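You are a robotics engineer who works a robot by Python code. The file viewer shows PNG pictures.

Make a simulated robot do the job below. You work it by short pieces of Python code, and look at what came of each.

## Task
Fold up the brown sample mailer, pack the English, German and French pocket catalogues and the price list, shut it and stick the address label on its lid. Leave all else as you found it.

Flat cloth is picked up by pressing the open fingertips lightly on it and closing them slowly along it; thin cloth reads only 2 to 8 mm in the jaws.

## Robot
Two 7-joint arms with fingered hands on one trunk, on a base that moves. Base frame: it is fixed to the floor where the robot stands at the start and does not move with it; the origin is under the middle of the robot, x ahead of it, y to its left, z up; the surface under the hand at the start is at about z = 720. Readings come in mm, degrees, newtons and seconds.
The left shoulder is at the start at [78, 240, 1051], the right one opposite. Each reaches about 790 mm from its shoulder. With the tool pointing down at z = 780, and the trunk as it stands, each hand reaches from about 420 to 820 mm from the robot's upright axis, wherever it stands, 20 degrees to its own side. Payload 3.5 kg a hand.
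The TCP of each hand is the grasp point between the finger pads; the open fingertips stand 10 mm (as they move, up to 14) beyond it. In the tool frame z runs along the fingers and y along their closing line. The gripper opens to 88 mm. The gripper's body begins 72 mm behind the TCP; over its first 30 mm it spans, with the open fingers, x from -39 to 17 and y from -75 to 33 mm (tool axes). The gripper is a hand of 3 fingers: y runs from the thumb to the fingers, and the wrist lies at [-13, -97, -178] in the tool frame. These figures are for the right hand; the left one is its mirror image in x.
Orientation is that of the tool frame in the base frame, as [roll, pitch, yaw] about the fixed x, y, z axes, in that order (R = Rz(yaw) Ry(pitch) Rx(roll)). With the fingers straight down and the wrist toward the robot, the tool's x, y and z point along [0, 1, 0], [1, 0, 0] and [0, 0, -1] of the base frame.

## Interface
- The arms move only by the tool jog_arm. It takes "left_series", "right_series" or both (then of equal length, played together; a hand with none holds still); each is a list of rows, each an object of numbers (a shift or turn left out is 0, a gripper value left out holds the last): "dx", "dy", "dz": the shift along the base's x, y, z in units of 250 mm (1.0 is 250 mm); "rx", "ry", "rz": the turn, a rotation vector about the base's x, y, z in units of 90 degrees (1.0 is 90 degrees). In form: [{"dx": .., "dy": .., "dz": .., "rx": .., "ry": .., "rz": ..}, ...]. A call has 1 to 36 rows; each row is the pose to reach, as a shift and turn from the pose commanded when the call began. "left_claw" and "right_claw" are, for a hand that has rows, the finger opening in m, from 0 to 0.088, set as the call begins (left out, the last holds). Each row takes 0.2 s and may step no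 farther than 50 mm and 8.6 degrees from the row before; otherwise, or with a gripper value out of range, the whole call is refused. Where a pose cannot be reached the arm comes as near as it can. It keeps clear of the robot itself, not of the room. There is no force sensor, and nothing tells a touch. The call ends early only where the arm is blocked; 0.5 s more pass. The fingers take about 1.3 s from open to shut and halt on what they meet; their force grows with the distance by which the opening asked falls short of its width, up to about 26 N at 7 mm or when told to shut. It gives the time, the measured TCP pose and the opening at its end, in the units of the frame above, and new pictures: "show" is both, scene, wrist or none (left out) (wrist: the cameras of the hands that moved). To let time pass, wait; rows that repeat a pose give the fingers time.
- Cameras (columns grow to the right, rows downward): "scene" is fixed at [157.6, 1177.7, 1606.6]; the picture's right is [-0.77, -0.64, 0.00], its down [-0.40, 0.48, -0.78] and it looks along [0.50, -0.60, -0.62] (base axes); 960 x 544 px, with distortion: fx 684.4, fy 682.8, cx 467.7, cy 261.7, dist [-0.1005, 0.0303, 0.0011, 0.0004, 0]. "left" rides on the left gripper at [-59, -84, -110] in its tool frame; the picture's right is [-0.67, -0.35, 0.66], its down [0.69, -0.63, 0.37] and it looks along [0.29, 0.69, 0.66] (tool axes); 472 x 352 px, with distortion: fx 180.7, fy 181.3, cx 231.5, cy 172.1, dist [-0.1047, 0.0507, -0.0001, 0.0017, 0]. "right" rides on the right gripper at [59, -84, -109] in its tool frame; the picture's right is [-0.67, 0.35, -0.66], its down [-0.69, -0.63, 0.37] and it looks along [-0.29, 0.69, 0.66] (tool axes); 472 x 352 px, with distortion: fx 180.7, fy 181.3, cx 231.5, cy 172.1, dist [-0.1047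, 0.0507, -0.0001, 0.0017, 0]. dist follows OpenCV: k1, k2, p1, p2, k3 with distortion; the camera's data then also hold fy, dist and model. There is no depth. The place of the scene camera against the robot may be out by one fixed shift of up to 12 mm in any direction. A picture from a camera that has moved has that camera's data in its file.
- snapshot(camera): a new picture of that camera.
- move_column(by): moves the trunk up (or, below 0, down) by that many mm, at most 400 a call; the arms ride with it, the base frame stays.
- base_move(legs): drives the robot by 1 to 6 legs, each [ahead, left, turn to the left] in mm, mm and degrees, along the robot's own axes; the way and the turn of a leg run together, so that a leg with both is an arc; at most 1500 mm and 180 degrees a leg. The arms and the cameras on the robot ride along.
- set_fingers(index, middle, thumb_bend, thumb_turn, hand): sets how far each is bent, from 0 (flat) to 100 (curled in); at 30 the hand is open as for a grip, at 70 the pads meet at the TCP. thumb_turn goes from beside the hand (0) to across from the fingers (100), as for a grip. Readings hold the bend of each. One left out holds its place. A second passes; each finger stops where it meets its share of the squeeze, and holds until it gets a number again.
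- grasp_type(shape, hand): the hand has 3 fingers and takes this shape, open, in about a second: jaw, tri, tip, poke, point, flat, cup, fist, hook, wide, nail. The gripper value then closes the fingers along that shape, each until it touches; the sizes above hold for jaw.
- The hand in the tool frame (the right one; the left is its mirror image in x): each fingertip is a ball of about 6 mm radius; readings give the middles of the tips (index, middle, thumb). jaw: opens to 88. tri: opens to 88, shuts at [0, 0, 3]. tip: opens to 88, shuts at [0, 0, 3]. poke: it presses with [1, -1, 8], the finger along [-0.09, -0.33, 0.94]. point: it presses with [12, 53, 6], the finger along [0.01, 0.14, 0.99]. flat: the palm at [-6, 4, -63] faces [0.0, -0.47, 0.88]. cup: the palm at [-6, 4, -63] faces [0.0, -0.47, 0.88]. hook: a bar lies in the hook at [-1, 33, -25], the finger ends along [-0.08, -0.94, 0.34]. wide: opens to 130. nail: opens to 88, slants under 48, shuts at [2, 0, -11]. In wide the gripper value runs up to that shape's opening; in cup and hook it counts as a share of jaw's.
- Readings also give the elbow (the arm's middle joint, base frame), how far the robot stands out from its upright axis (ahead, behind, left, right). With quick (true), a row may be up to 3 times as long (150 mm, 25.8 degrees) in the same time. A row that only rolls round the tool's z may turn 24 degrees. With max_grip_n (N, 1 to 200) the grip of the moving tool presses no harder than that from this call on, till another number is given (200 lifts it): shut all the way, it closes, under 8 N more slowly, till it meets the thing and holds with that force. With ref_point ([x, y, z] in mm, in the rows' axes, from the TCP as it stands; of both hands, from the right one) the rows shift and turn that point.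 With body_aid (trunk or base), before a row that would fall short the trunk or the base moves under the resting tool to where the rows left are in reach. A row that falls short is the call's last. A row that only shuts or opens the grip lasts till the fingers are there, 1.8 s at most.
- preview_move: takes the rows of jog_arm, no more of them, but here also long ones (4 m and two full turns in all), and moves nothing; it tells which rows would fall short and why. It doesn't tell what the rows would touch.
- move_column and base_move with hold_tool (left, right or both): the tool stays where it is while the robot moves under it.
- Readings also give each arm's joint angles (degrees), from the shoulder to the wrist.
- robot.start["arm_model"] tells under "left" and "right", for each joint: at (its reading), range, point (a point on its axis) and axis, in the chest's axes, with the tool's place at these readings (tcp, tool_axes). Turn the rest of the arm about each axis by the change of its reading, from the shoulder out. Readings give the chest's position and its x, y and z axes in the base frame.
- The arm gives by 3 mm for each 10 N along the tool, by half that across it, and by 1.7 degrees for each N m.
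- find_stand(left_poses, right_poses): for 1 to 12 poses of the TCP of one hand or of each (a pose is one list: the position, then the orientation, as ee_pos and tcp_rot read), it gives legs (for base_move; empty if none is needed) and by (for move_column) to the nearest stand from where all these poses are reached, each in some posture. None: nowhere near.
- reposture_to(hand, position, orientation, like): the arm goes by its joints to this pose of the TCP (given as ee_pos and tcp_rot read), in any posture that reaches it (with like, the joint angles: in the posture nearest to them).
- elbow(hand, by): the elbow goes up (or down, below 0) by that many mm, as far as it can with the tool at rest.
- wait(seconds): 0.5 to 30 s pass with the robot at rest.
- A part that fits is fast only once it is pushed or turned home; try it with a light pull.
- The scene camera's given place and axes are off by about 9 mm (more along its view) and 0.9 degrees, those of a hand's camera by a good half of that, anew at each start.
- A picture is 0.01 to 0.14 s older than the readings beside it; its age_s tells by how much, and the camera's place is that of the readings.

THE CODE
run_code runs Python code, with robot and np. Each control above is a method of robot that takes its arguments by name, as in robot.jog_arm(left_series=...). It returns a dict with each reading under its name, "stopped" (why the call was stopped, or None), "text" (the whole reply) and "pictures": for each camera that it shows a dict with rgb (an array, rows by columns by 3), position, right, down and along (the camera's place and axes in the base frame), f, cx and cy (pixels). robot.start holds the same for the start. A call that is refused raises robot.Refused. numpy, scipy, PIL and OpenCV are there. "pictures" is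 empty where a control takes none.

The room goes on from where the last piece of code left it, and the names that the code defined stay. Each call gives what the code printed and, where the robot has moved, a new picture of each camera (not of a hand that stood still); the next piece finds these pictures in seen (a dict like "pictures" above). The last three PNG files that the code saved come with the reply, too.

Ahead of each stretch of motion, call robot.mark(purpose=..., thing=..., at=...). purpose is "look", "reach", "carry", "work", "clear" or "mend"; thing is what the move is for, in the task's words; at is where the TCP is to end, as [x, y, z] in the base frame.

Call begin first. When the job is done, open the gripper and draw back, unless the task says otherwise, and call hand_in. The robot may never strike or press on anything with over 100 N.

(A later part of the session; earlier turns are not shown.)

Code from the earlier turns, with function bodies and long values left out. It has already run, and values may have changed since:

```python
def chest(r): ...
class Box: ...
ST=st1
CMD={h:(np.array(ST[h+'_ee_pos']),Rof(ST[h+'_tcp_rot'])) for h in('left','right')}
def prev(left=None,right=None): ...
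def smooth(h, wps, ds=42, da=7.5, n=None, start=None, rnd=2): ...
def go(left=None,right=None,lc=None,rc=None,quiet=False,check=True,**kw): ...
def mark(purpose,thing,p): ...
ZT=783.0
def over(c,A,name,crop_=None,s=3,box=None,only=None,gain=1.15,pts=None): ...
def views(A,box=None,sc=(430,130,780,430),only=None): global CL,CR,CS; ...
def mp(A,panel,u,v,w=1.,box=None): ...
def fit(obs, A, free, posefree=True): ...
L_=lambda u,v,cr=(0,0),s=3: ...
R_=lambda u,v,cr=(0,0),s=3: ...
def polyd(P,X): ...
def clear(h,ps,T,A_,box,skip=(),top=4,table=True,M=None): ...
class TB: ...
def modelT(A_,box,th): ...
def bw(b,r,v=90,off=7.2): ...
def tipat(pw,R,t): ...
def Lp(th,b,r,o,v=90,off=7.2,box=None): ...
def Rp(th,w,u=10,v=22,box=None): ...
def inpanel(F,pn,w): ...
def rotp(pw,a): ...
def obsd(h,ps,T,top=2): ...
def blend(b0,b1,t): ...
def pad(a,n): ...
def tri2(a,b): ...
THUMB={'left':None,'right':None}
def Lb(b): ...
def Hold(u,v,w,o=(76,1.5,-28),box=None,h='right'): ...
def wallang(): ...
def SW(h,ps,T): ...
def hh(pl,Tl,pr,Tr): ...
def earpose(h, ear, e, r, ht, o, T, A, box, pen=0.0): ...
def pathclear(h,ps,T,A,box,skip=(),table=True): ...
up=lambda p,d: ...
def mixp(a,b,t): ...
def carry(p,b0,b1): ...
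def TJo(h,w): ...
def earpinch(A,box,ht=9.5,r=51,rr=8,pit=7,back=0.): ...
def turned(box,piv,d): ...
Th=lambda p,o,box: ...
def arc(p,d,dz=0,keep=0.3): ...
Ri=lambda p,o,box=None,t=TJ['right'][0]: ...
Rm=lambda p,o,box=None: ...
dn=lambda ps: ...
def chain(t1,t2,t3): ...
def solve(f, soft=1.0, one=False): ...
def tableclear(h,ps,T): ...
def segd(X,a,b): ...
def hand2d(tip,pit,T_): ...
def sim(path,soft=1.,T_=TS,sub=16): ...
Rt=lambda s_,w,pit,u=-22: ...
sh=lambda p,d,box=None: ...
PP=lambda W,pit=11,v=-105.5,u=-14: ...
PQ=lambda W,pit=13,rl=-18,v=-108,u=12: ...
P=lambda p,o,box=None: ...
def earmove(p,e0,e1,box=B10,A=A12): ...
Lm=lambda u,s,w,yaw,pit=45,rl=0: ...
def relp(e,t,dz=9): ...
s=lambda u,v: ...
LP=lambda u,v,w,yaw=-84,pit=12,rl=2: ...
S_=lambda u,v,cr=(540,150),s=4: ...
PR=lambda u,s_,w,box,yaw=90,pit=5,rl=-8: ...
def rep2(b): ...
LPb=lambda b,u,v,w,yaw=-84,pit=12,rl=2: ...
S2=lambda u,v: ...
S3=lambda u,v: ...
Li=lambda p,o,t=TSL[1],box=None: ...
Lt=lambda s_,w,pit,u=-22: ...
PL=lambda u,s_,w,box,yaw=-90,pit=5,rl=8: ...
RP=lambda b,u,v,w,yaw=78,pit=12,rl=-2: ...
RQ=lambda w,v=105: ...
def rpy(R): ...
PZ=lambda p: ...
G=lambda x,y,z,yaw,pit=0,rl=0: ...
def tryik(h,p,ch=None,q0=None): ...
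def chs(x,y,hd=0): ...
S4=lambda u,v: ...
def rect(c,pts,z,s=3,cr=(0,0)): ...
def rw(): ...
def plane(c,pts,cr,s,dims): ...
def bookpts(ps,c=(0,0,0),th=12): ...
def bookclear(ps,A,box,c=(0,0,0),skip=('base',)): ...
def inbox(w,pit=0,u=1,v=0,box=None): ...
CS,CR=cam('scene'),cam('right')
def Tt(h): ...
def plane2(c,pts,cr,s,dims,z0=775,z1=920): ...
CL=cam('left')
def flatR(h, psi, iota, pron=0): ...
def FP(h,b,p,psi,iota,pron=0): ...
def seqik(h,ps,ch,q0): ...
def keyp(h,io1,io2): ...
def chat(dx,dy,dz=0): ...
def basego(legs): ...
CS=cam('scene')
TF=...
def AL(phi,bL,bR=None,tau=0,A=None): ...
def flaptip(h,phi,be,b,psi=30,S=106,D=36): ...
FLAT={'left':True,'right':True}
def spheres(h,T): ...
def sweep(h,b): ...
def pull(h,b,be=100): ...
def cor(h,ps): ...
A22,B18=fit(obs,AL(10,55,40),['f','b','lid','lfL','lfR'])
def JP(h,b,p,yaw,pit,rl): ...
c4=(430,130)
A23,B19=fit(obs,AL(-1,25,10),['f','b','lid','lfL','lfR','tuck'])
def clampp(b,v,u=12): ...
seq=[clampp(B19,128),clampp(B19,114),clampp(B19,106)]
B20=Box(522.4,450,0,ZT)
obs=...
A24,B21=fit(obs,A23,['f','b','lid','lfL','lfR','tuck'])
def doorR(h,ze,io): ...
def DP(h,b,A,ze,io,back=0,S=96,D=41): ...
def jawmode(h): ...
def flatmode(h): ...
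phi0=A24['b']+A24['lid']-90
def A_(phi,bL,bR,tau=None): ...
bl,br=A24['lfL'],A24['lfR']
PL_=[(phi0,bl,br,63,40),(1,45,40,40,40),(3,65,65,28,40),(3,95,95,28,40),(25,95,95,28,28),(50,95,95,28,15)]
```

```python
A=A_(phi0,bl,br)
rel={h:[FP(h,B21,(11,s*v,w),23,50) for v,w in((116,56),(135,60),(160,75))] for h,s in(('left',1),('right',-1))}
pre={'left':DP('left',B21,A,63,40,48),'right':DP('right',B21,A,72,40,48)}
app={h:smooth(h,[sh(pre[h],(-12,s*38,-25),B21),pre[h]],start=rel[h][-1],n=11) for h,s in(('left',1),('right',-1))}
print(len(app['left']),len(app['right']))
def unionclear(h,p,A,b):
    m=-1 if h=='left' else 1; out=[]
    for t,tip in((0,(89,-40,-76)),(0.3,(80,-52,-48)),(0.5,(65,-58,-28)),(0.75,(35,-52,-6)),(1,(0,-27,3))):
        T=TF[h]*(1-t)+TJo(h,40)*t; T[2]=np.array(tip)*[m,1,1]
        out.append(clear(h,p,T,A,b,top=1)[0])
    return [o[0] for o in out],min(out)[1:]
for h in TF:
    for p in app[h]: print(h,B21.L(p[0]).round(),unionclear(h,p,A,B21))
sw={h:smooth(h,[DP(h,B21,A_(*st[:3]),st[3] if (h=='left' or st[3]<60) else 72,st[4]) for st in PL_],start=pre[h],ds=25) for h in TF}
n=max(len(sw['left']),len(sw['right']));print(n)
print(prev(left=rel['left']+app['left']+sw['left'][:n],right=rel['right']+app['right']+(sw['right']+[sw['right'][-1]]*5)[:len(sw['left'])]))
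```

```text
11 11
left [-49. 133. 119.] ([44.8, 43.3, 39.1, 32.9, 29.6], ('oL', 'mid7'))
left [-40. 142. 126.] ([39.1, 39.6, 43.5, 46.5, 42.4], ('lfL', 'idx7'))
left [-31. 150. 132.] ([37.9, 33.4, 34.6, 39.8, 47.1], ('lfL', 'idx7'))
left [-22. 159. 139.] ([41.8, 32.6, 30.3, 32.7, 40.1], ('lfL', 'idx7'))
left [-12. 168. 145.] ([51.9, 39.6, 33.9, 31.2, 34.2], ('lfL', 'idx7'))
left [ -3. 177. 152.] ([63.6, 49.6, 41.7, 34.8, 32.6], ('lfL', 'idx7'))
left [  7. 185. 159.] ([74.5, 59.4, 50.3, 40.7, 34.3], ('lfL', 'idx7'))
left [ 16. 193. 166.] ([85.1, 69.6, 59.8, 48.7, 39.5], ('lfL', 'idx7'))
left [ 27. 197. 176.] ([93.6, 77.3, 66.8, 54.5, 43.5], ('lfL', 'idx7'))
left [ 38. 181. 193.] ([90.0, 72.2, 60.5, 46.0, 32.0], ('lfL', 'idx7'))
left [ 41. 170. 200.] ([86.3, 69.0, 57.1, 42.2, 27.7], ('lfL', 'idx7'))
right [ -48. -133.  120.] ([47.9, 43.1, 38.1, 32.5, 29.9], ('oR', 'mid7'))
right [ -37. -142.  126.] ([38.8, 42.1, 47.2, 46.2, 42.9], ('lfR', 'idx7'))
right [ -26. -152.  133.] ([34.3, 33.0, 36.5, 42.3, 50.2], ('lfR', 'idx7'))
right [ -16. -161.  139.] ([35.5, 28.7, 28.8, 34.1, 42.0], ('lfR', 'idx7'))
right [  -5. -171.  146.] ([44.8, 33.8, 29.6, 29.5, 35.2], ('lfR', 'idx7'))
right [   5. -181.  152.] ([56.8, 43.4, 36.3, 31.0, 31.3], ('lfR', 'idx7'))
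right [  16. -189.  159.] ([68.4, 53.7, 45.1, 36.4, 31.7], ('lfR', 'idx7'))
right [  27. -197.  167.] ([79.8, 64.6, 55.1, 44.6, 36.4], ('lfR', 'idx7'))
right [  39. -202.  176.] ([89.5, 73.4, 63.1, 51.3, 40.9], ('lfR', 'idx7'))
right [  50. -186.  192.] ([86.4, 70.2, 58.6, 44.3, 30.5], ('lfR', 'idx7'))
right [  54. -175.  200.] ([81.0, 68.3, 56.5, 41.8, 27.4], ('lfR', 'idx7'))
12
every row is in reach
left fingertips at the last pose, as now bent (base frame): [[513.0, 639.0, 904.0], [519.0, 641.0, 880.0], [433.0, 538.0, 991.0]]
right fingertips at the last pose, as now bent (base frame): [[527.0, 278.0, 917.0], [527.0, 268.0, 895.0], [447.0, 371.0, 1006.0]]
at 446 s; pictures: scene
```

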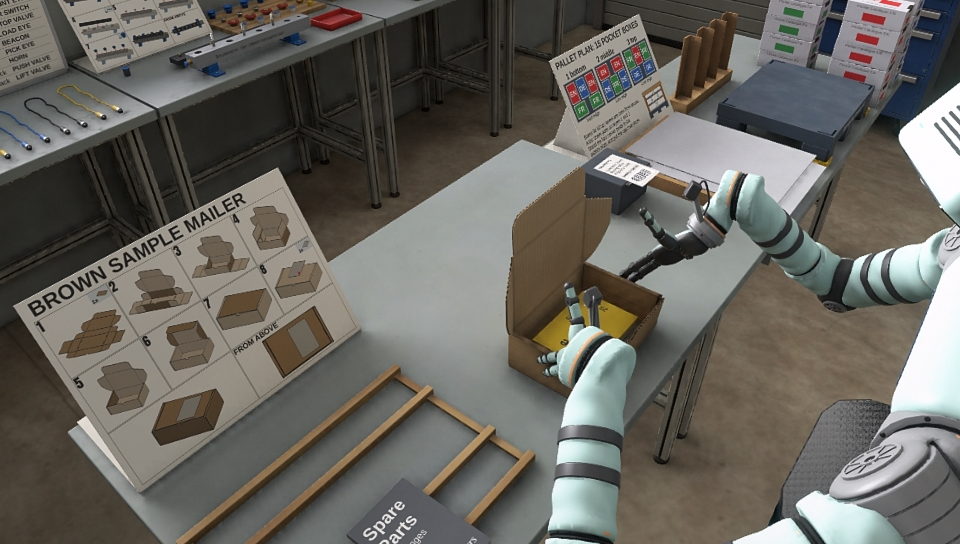

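```python
r=go(left=rel['left'],right=rel['right'],quiet=True)
mark('reach','lid flaps of the brown sample mailer',DP('left',B21,A,63,40))
app={h:smooth(h,[sh(pre[h],(-22,s*16,-25),B21),pre[h]],n=10) for h,s in(('left',1),('right',-1))}
c=[min(min(unionclear(h,p,A,B21)[0]) for p in app[h]) for h in TF];print(c)
assert min(c)>12
r=go(left=app['left'],right=app['right'],lc=40,rc=40,quiet=True); rep2(B21); print(Tt('left').round(1),Tt('right').round(1))
views(A24,B21)
```

```text
[25.1, 22.3]
left err [-0.2  1.8 -0.3] 39.7 [52.0, 52.0, 52.0, 100.0] [[66.7, 179.2, 201.1], [62.5, 186.7, 191.0], [18.2, 157.9, 197.7]]
right err [0.2 1.7 2.8] 39.9 [52.0, 52.0, 52.0, 100.0] [[80.1, -177.1, 203.9], [76.9, -185.7, 192.8], [29.5, -163.5, 200.9]]
[[ -4.9  26.2   2.8]
 [  8.4  25.9   2.8]
 [ -0.1 -26.7   3.1]] [[  4.5  26.1   3. ]
 [ -9.9  25.8   3.1]
 [  0.3 -26.2   2.4]]
at 450 s; pictures: scene, right, left, a.png, b.png, c.png
```

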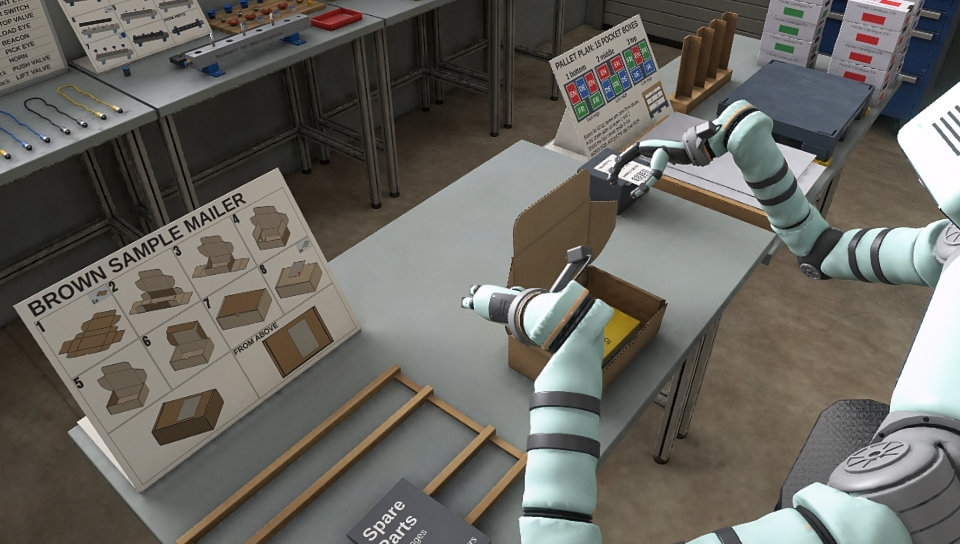

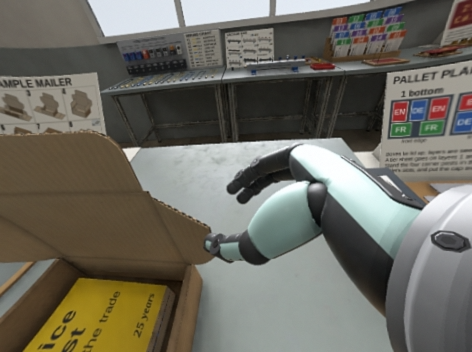

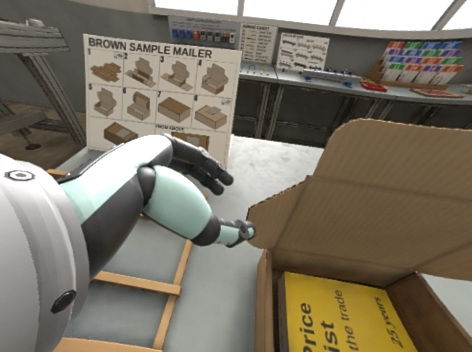

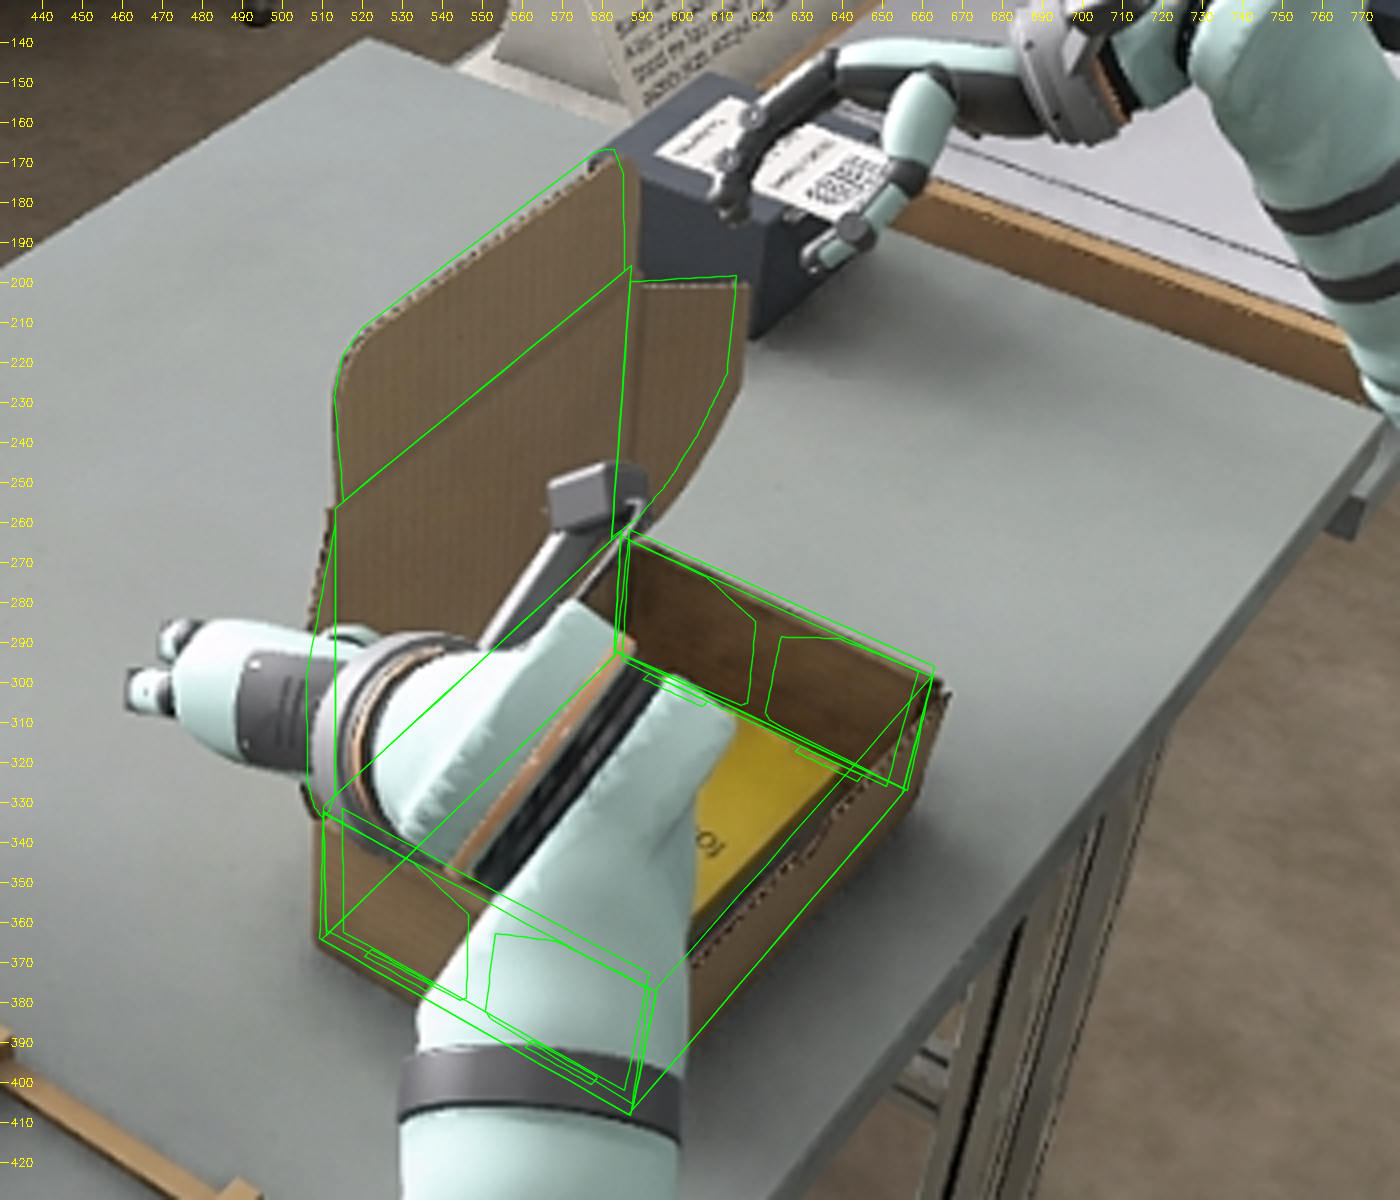

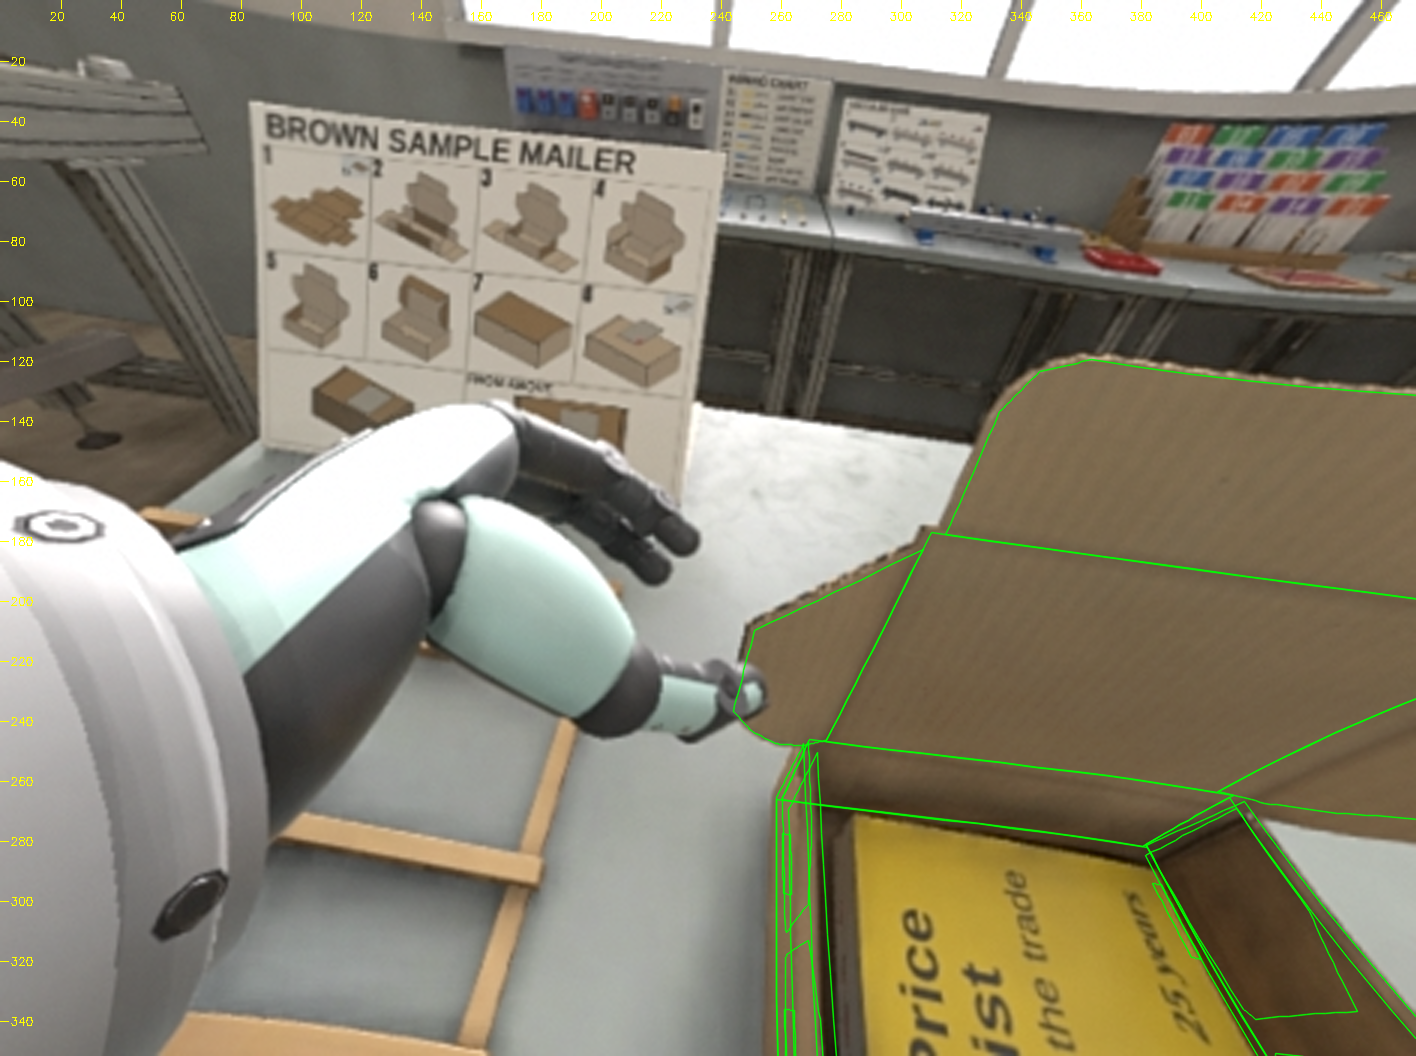

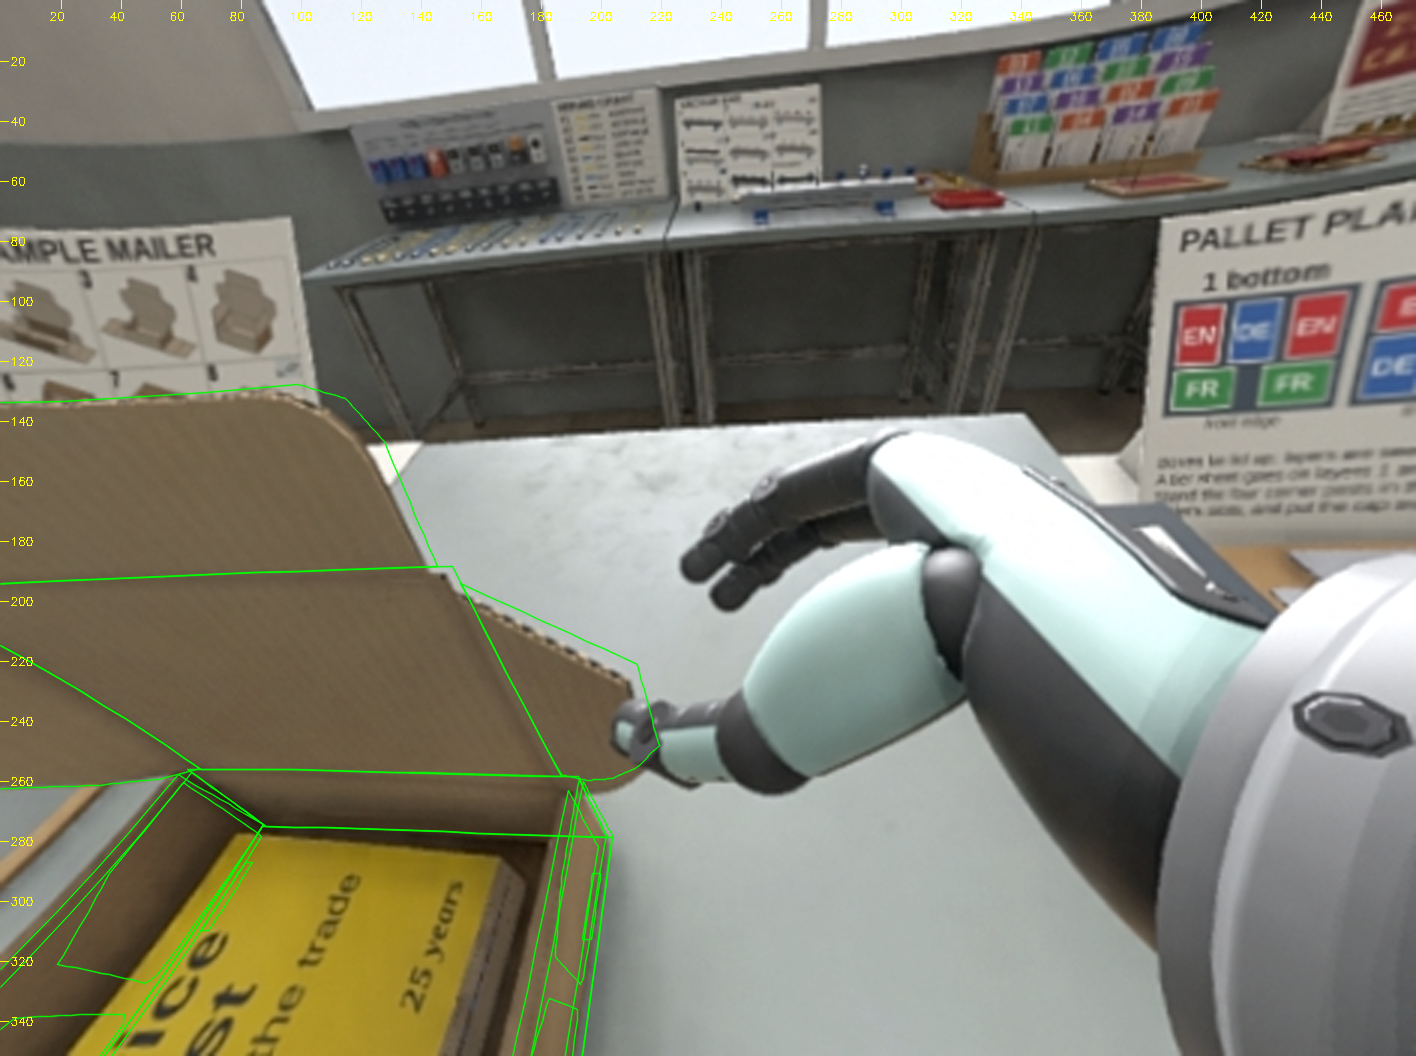

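```python
obs=[(*S_(317,940,c4,4),'base',(71,110)),(*S_(912,803,c4,4),'base',(-71,-110)),(*S_(951,692,c4,4),'f',(-139.5,-107)),
(*S_(750,284,c4,4),'lfR',(251,-159)),(*S_(743,385,c4,4),'lfR',(202,-159)),(*S_(643,283,c4,4),'lfR',(271,-99)),(*S_(326,510,c4,4),'lid',(278.5,99)),
(*S_(400,303,c4,4),'tuck',(340,-76),(340,76)),(*S_(570,178,c4,4),'tuck',(340,-76),(340,76)),
(*L_(748,624),'lfL',(251,159)),(*L_(733,711),'lfL',(202,159)),(*L_(922,527),'lid',(278.5,99)),(*L_(1250,812),'lfR',(142,-99)),(*L_(810,745),'lfL',(142,99)),(*L_(1200,365),'tuck',(340,-76),(340,76)),
(*R_(630,683),'lfR',(251,-159)),(*R_(445,574),'lid',(278.5,-99)),(*R_(575,791),'lfR',(142,-99)),(*R_(180,770),'lfL',(142,99)),(*R_(150,398),'tuck',(340,-76),(340,76))]
B=B21
A25,B22=fit(obs,A24,['f','b','lid','lfL','lfR','tuck'])
over(CL,A25,'b.png',None,3,B22,None);over(CR,A25,'c.png',None,3,B22,None)
```

```text
shift [-2.8  3.6 -1.7] pose [521.9 456.2 783. ] -1.1 {'f': np.float64(83.5), 'b': np.float64(89.3), 'lid': np.float64(-3.1), 'lfL': np.float64(28.6), 'lfR': np.float64(17.9), 'tuck': np.float64(-2.3)} res [ 0.4  0.4  0.5  0.5  1.1  2.7  1.2  1.1  0.2  1.1  1.1  1.3  7.   6.8  2.5  1.3  0.6 10.   5.6  0.6]
at 450 s; pictures: b.png, c.png
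```

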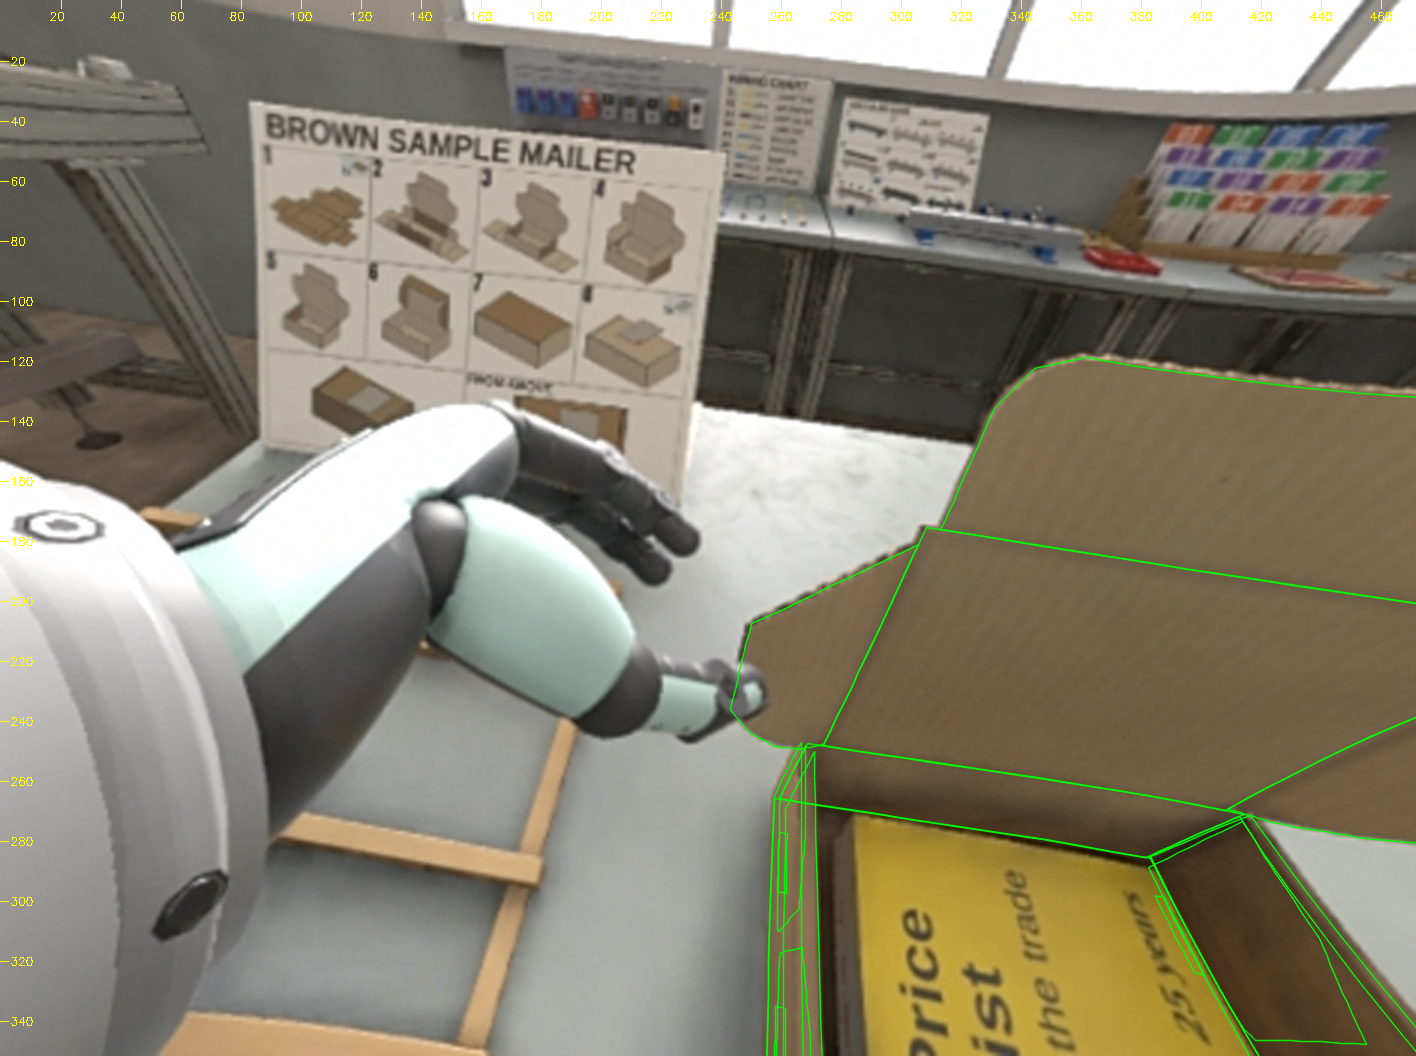

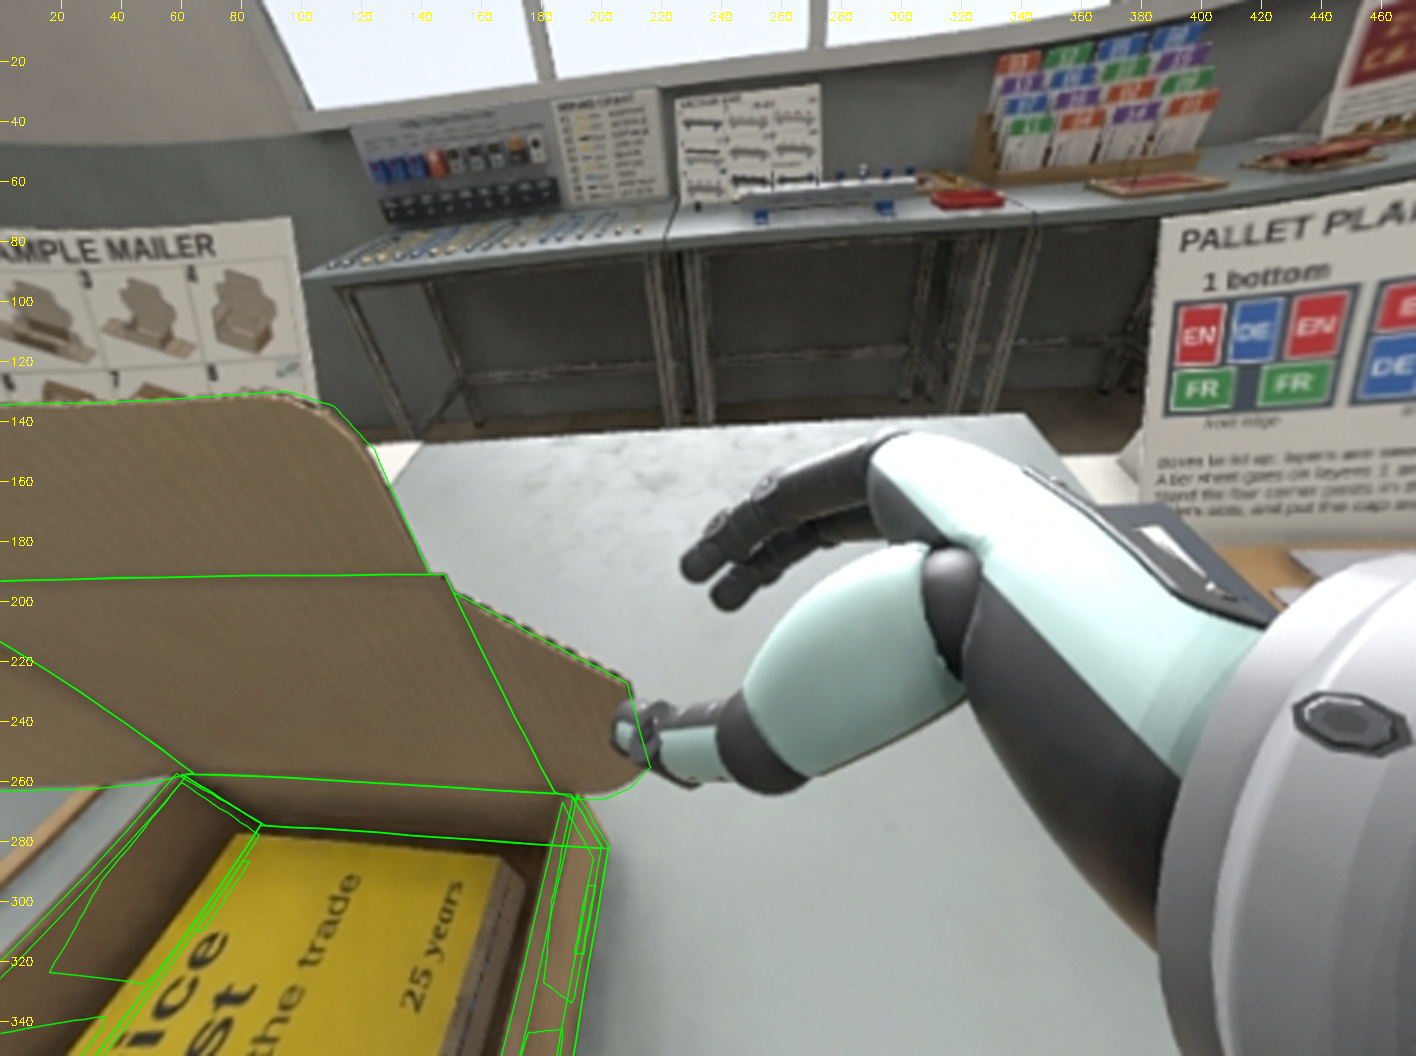

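```python
obs2=[o for i,o in enumerate(obs) if i not in(12,13,17,18)]
A_in=dict(A25);A_in['b']=86.5
B=B22
A25,B22=fit(obs2,A_in,['f','lid','lfL','lfR','tuck'])
A24=A25; phi0=A25['b']+A25['lid']-90; bl,br=A25['lfL'],A25['lfR']; print(phi0,bl,br)
ERR={'left':np.array([0,1.6,0]),'right':np.array([0.2,1.7,1.5])}
def cor(h,ps): return [(p-ERR[h],R) for p,R in ps]
gp={'left':DP('left',B22,A25,90-bl,40),'right':DP('right',B22,A25,90-br,40)}
ps={h:cor(h,smooth(h,[gp[h]],ds=24)) for h in gp}
print([pathclear(h,ps[h],TJo(h,40),A25,B22) for h in gp])
r=go(left=ps['left'],right=ps['right'],quiet=True); rep2(B22)
mark('work','lid flaps of the brown sample mailer',DP('left',B22,A_(50,95,95),28,15))
r=go(left=[CMD['left']],right=[CMD['right']],lc=0,rc=0,quiet=True); rep2(B22); print(Tt('left').round(1),Tt('right').round(1))
views(A25,B22)
```

```text
shift [-0.3  0.1 -0.1] pose [521.6 456.3 783. ] -1.2 {'f': np.float64(84.0), 'lid': np.float64(0.9), 'lfL': np.float64(29.6), 'lfR': np.float64(18.3), 'tuck': np.float64(-3.6)} res [0.5 0.2 0.6 0.1 1.3 2.6 1.3 1.2 0.3 1.6 1.  1.3 2.5 1.4 0.7 0.6]
-2.564509752879218 29.567117786368417 18.252533942959516
[((17.5, 'lfL', 'idx7'), 1), ((16.6, 'lfR', 'th7'), 0)]
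left err [-0.4  1.9 -0.3] 40.1 [52.0, 52.0, 52.0, 100.0] [[83.2, 145.2, 170.6], [78.7, 152.6, 160.5], [35.7, 121.8, 166.9]]
right err [-0.3  2.3  0.8] 39.9 [52.0, 52.0, 52.0, 100.0] [[92.0, -142.9, 169.8], [88.8, -151.6, 158.7], [41.4, -129.2, 166.6]]
left err [-0.5  2.1 -0.3] 0.1 [70.0, 70.0, 70.0, 100.0] [[65.4, 133.6, 170.1], [60.6, 143.0, 158.3], [52.8, 131.6, 167.1]]
right err [-0.   2.   0.7] 0.0 [70.0, 71.0, 69.0, 100.0] [[68.3, -134.9, 169.3], [66.3, -144.1, 159.2], [57.8, -135.0, 166.1]]
[[-5.5  4.9  4.4]
 [10.3  5.4  4.1]
 [-0.3 -7.   2.9]] [[ 4.5  0.8  3.3]
 [-9.3  1.8  2.7]
 [-0.1 -9.1  2.7]]
at 453 s; pictures: scene, right, left, a.png, b.png, c.png
```

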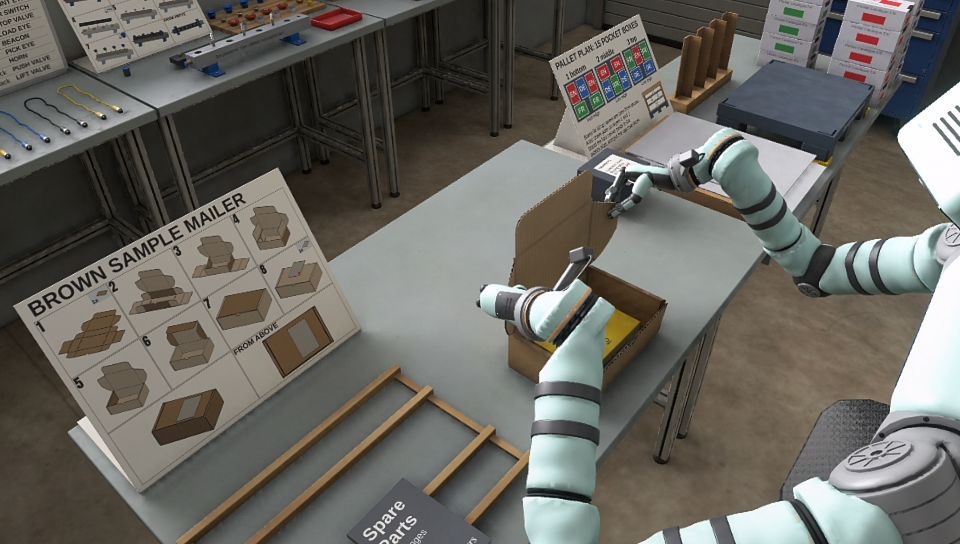

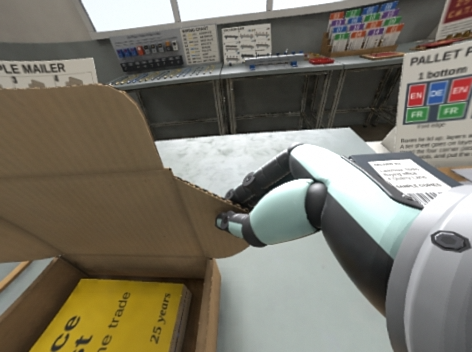

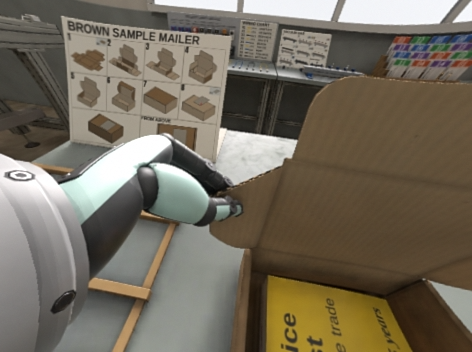

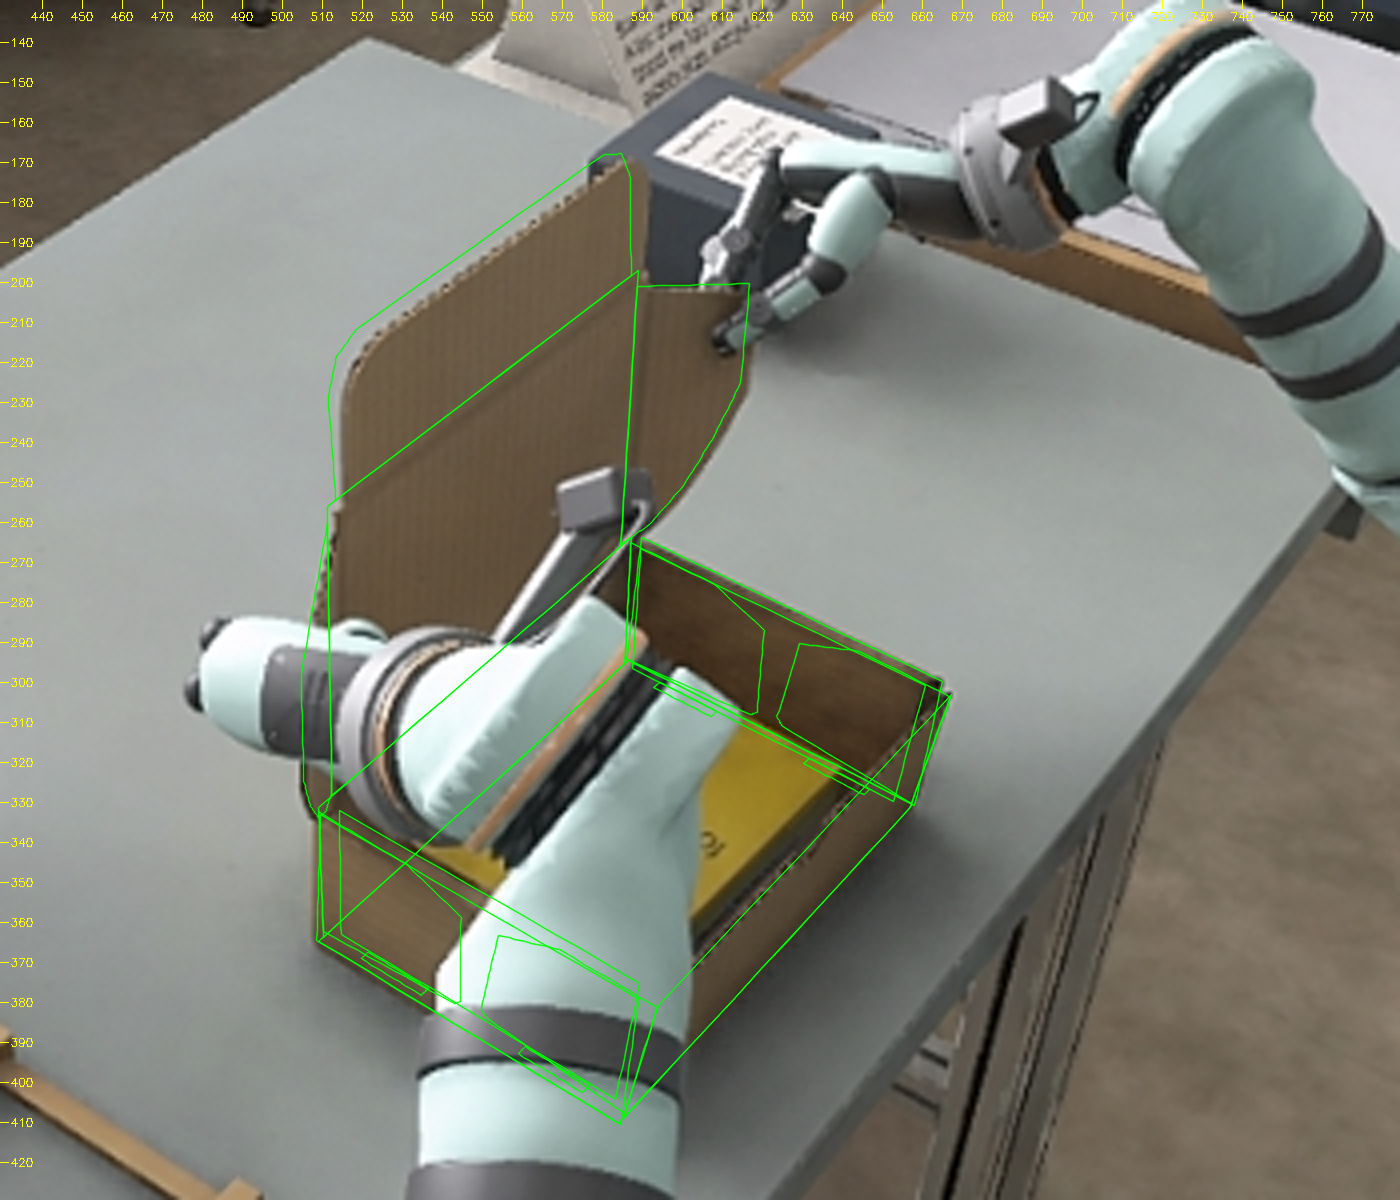

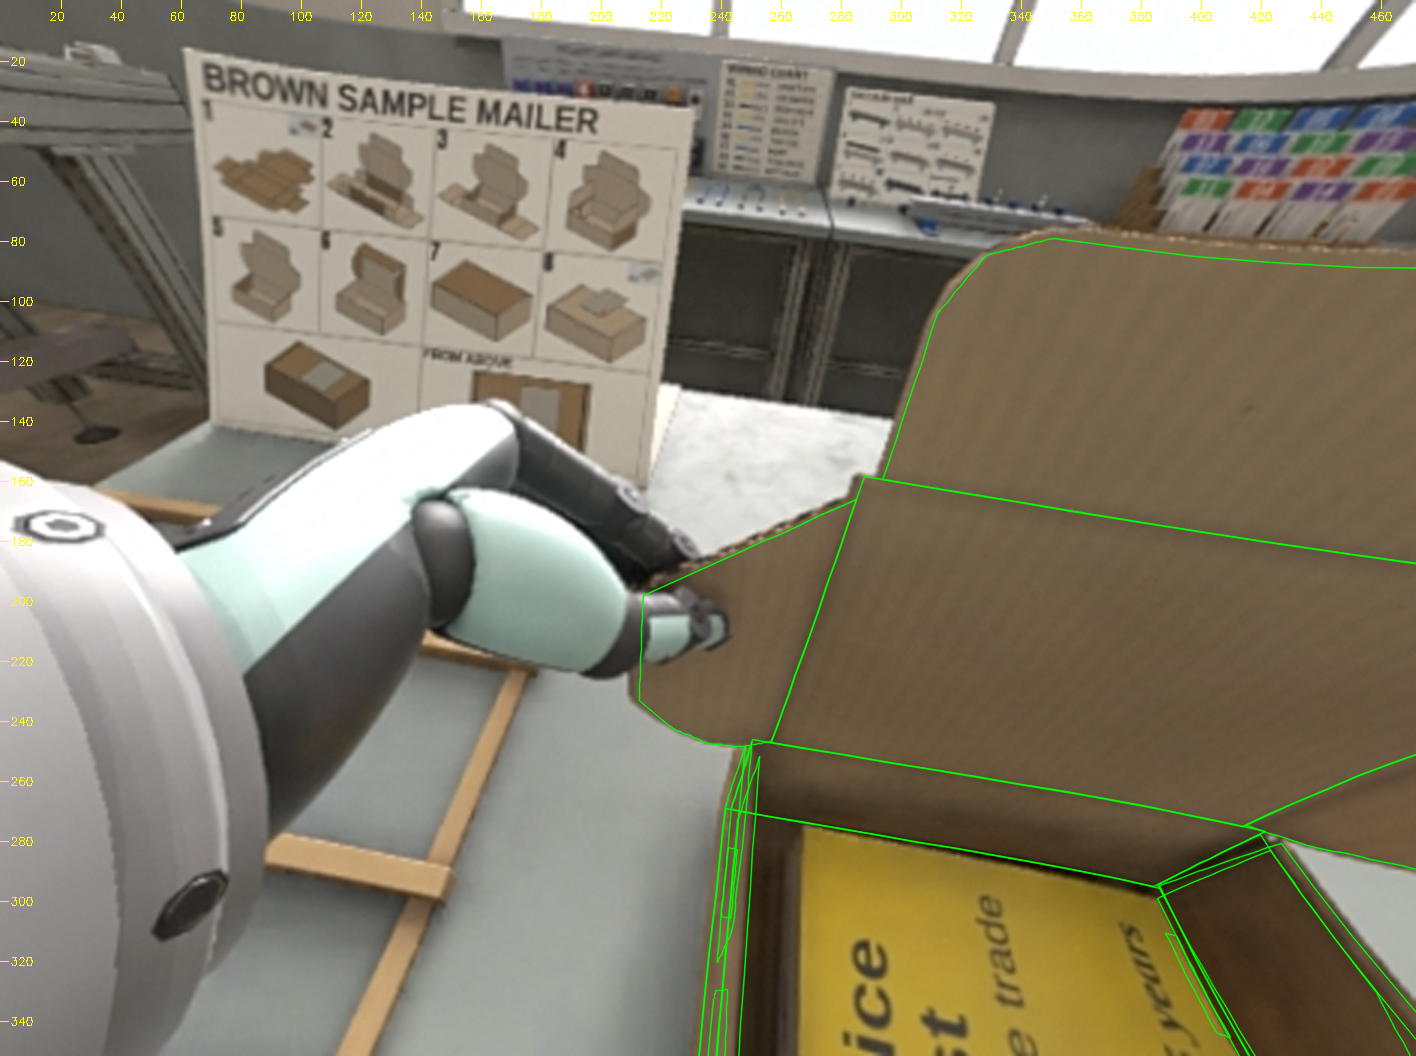

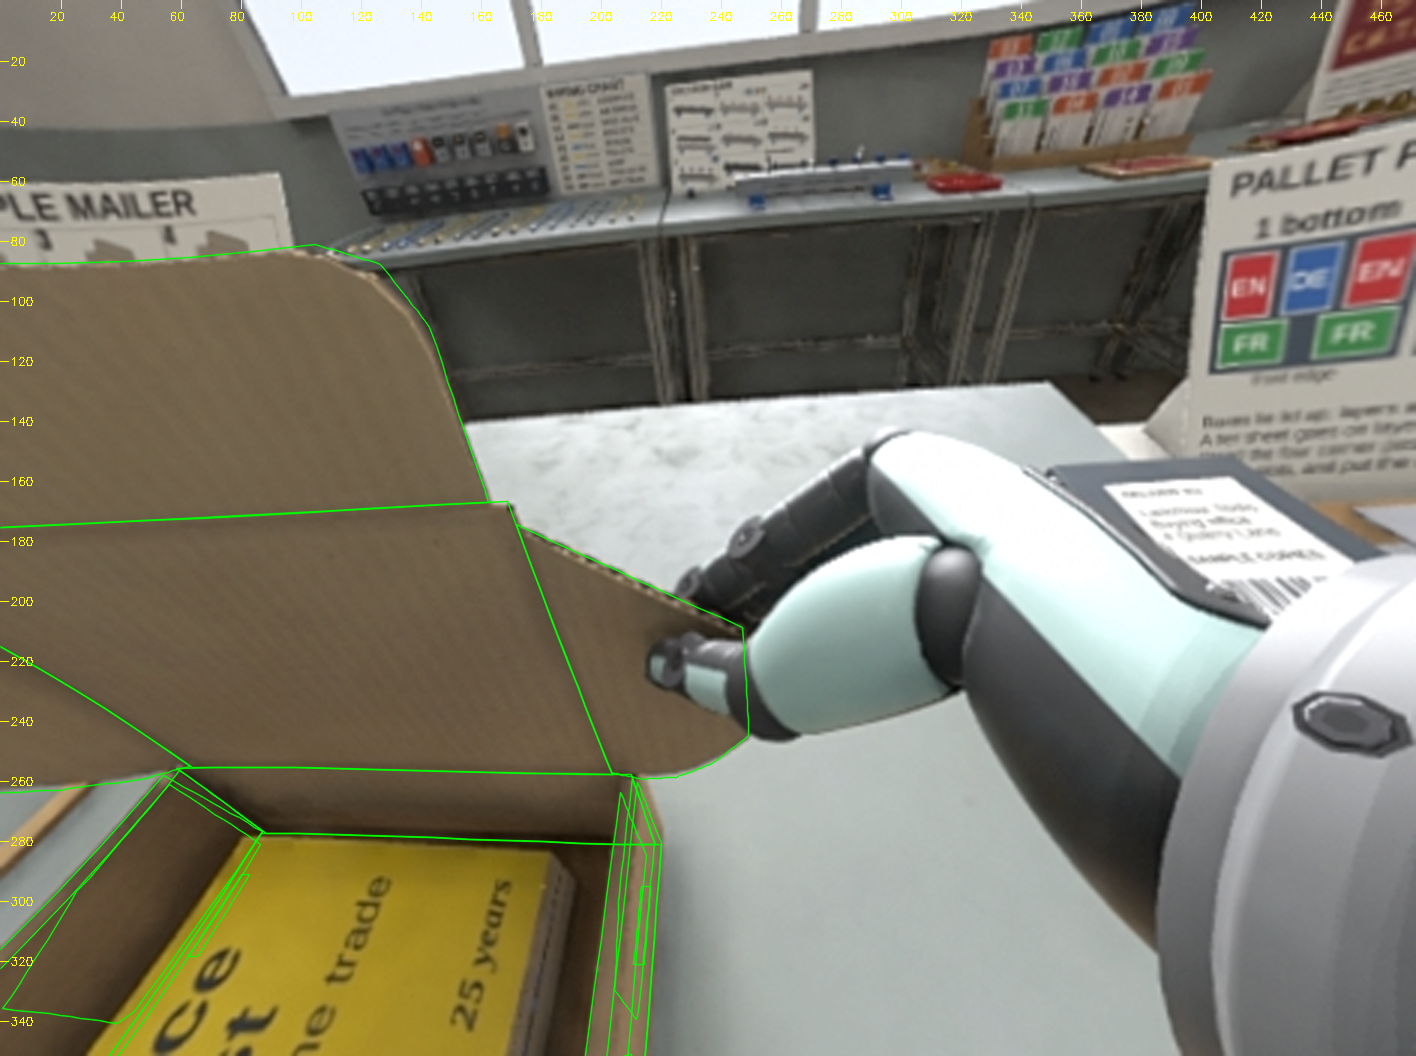

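```python
OFF={'left':-0.9,'right':-3.9}
def DPo(h,b,A,ze,io,k=1):
    p,R=DP(h,b,A,ze,io); return (p-R[:,1]*OFF[h]*k,R)
SS=[(-1.5,32,23,55,65,.2),(0,37,31,48,57,.4),(1,44,40,41,49,.6),(2,53,51,34,41,.8),(3,63,62,29,34,1),(3,74,74,28,29,1),(3,85,85,28,28,1),(3,93,93,28,28,1),(3,97,97,28,28,1)]
sl=cor('left',[DPo('left',B22,A_(s[0],s[1],s[2]),s[3],40,s[5]) for s in SS]); sr=cor('right',[DPo('right',B22,A_(s[0],s[1],s[2]),s[4],40,s[5]) for s in SS])
r=go(left=sl,right=sr,quiet=True); rep2(B22); print(Tt('left').round(1),Tt('right').round(1))
A26=A_(3,96,96); views(A26,B22)
```

```text
left err [-1.1  7.4  1.5] 0.1 [68.0, 70.0, 70.0, 100.0] [[36.3, 106.5, 169.0], [24.7, 107.8, 157.0], [27.5, 96.3, 168.1]]
right err [-0.4 -2.5  3.6] 0.0 [68.0, 71.0, 69.0, 100.0] [[36.4, -103.2, 168.9], [27.2, -105.9, 160.7], [28.9, -94.5, 169.7]]
[[-5.1  8.5  3.8]
 [11.1  4.4  3.2]
 [-2.4 -4.6  1.8]] [[ 4.9  3.8  4.6]
 [-7.5  2.1  2.7]
 [ 3.7 -7.3  1.7]]
at 455 s; pictures: scene, right, left, a.png, b.png, c.png
```

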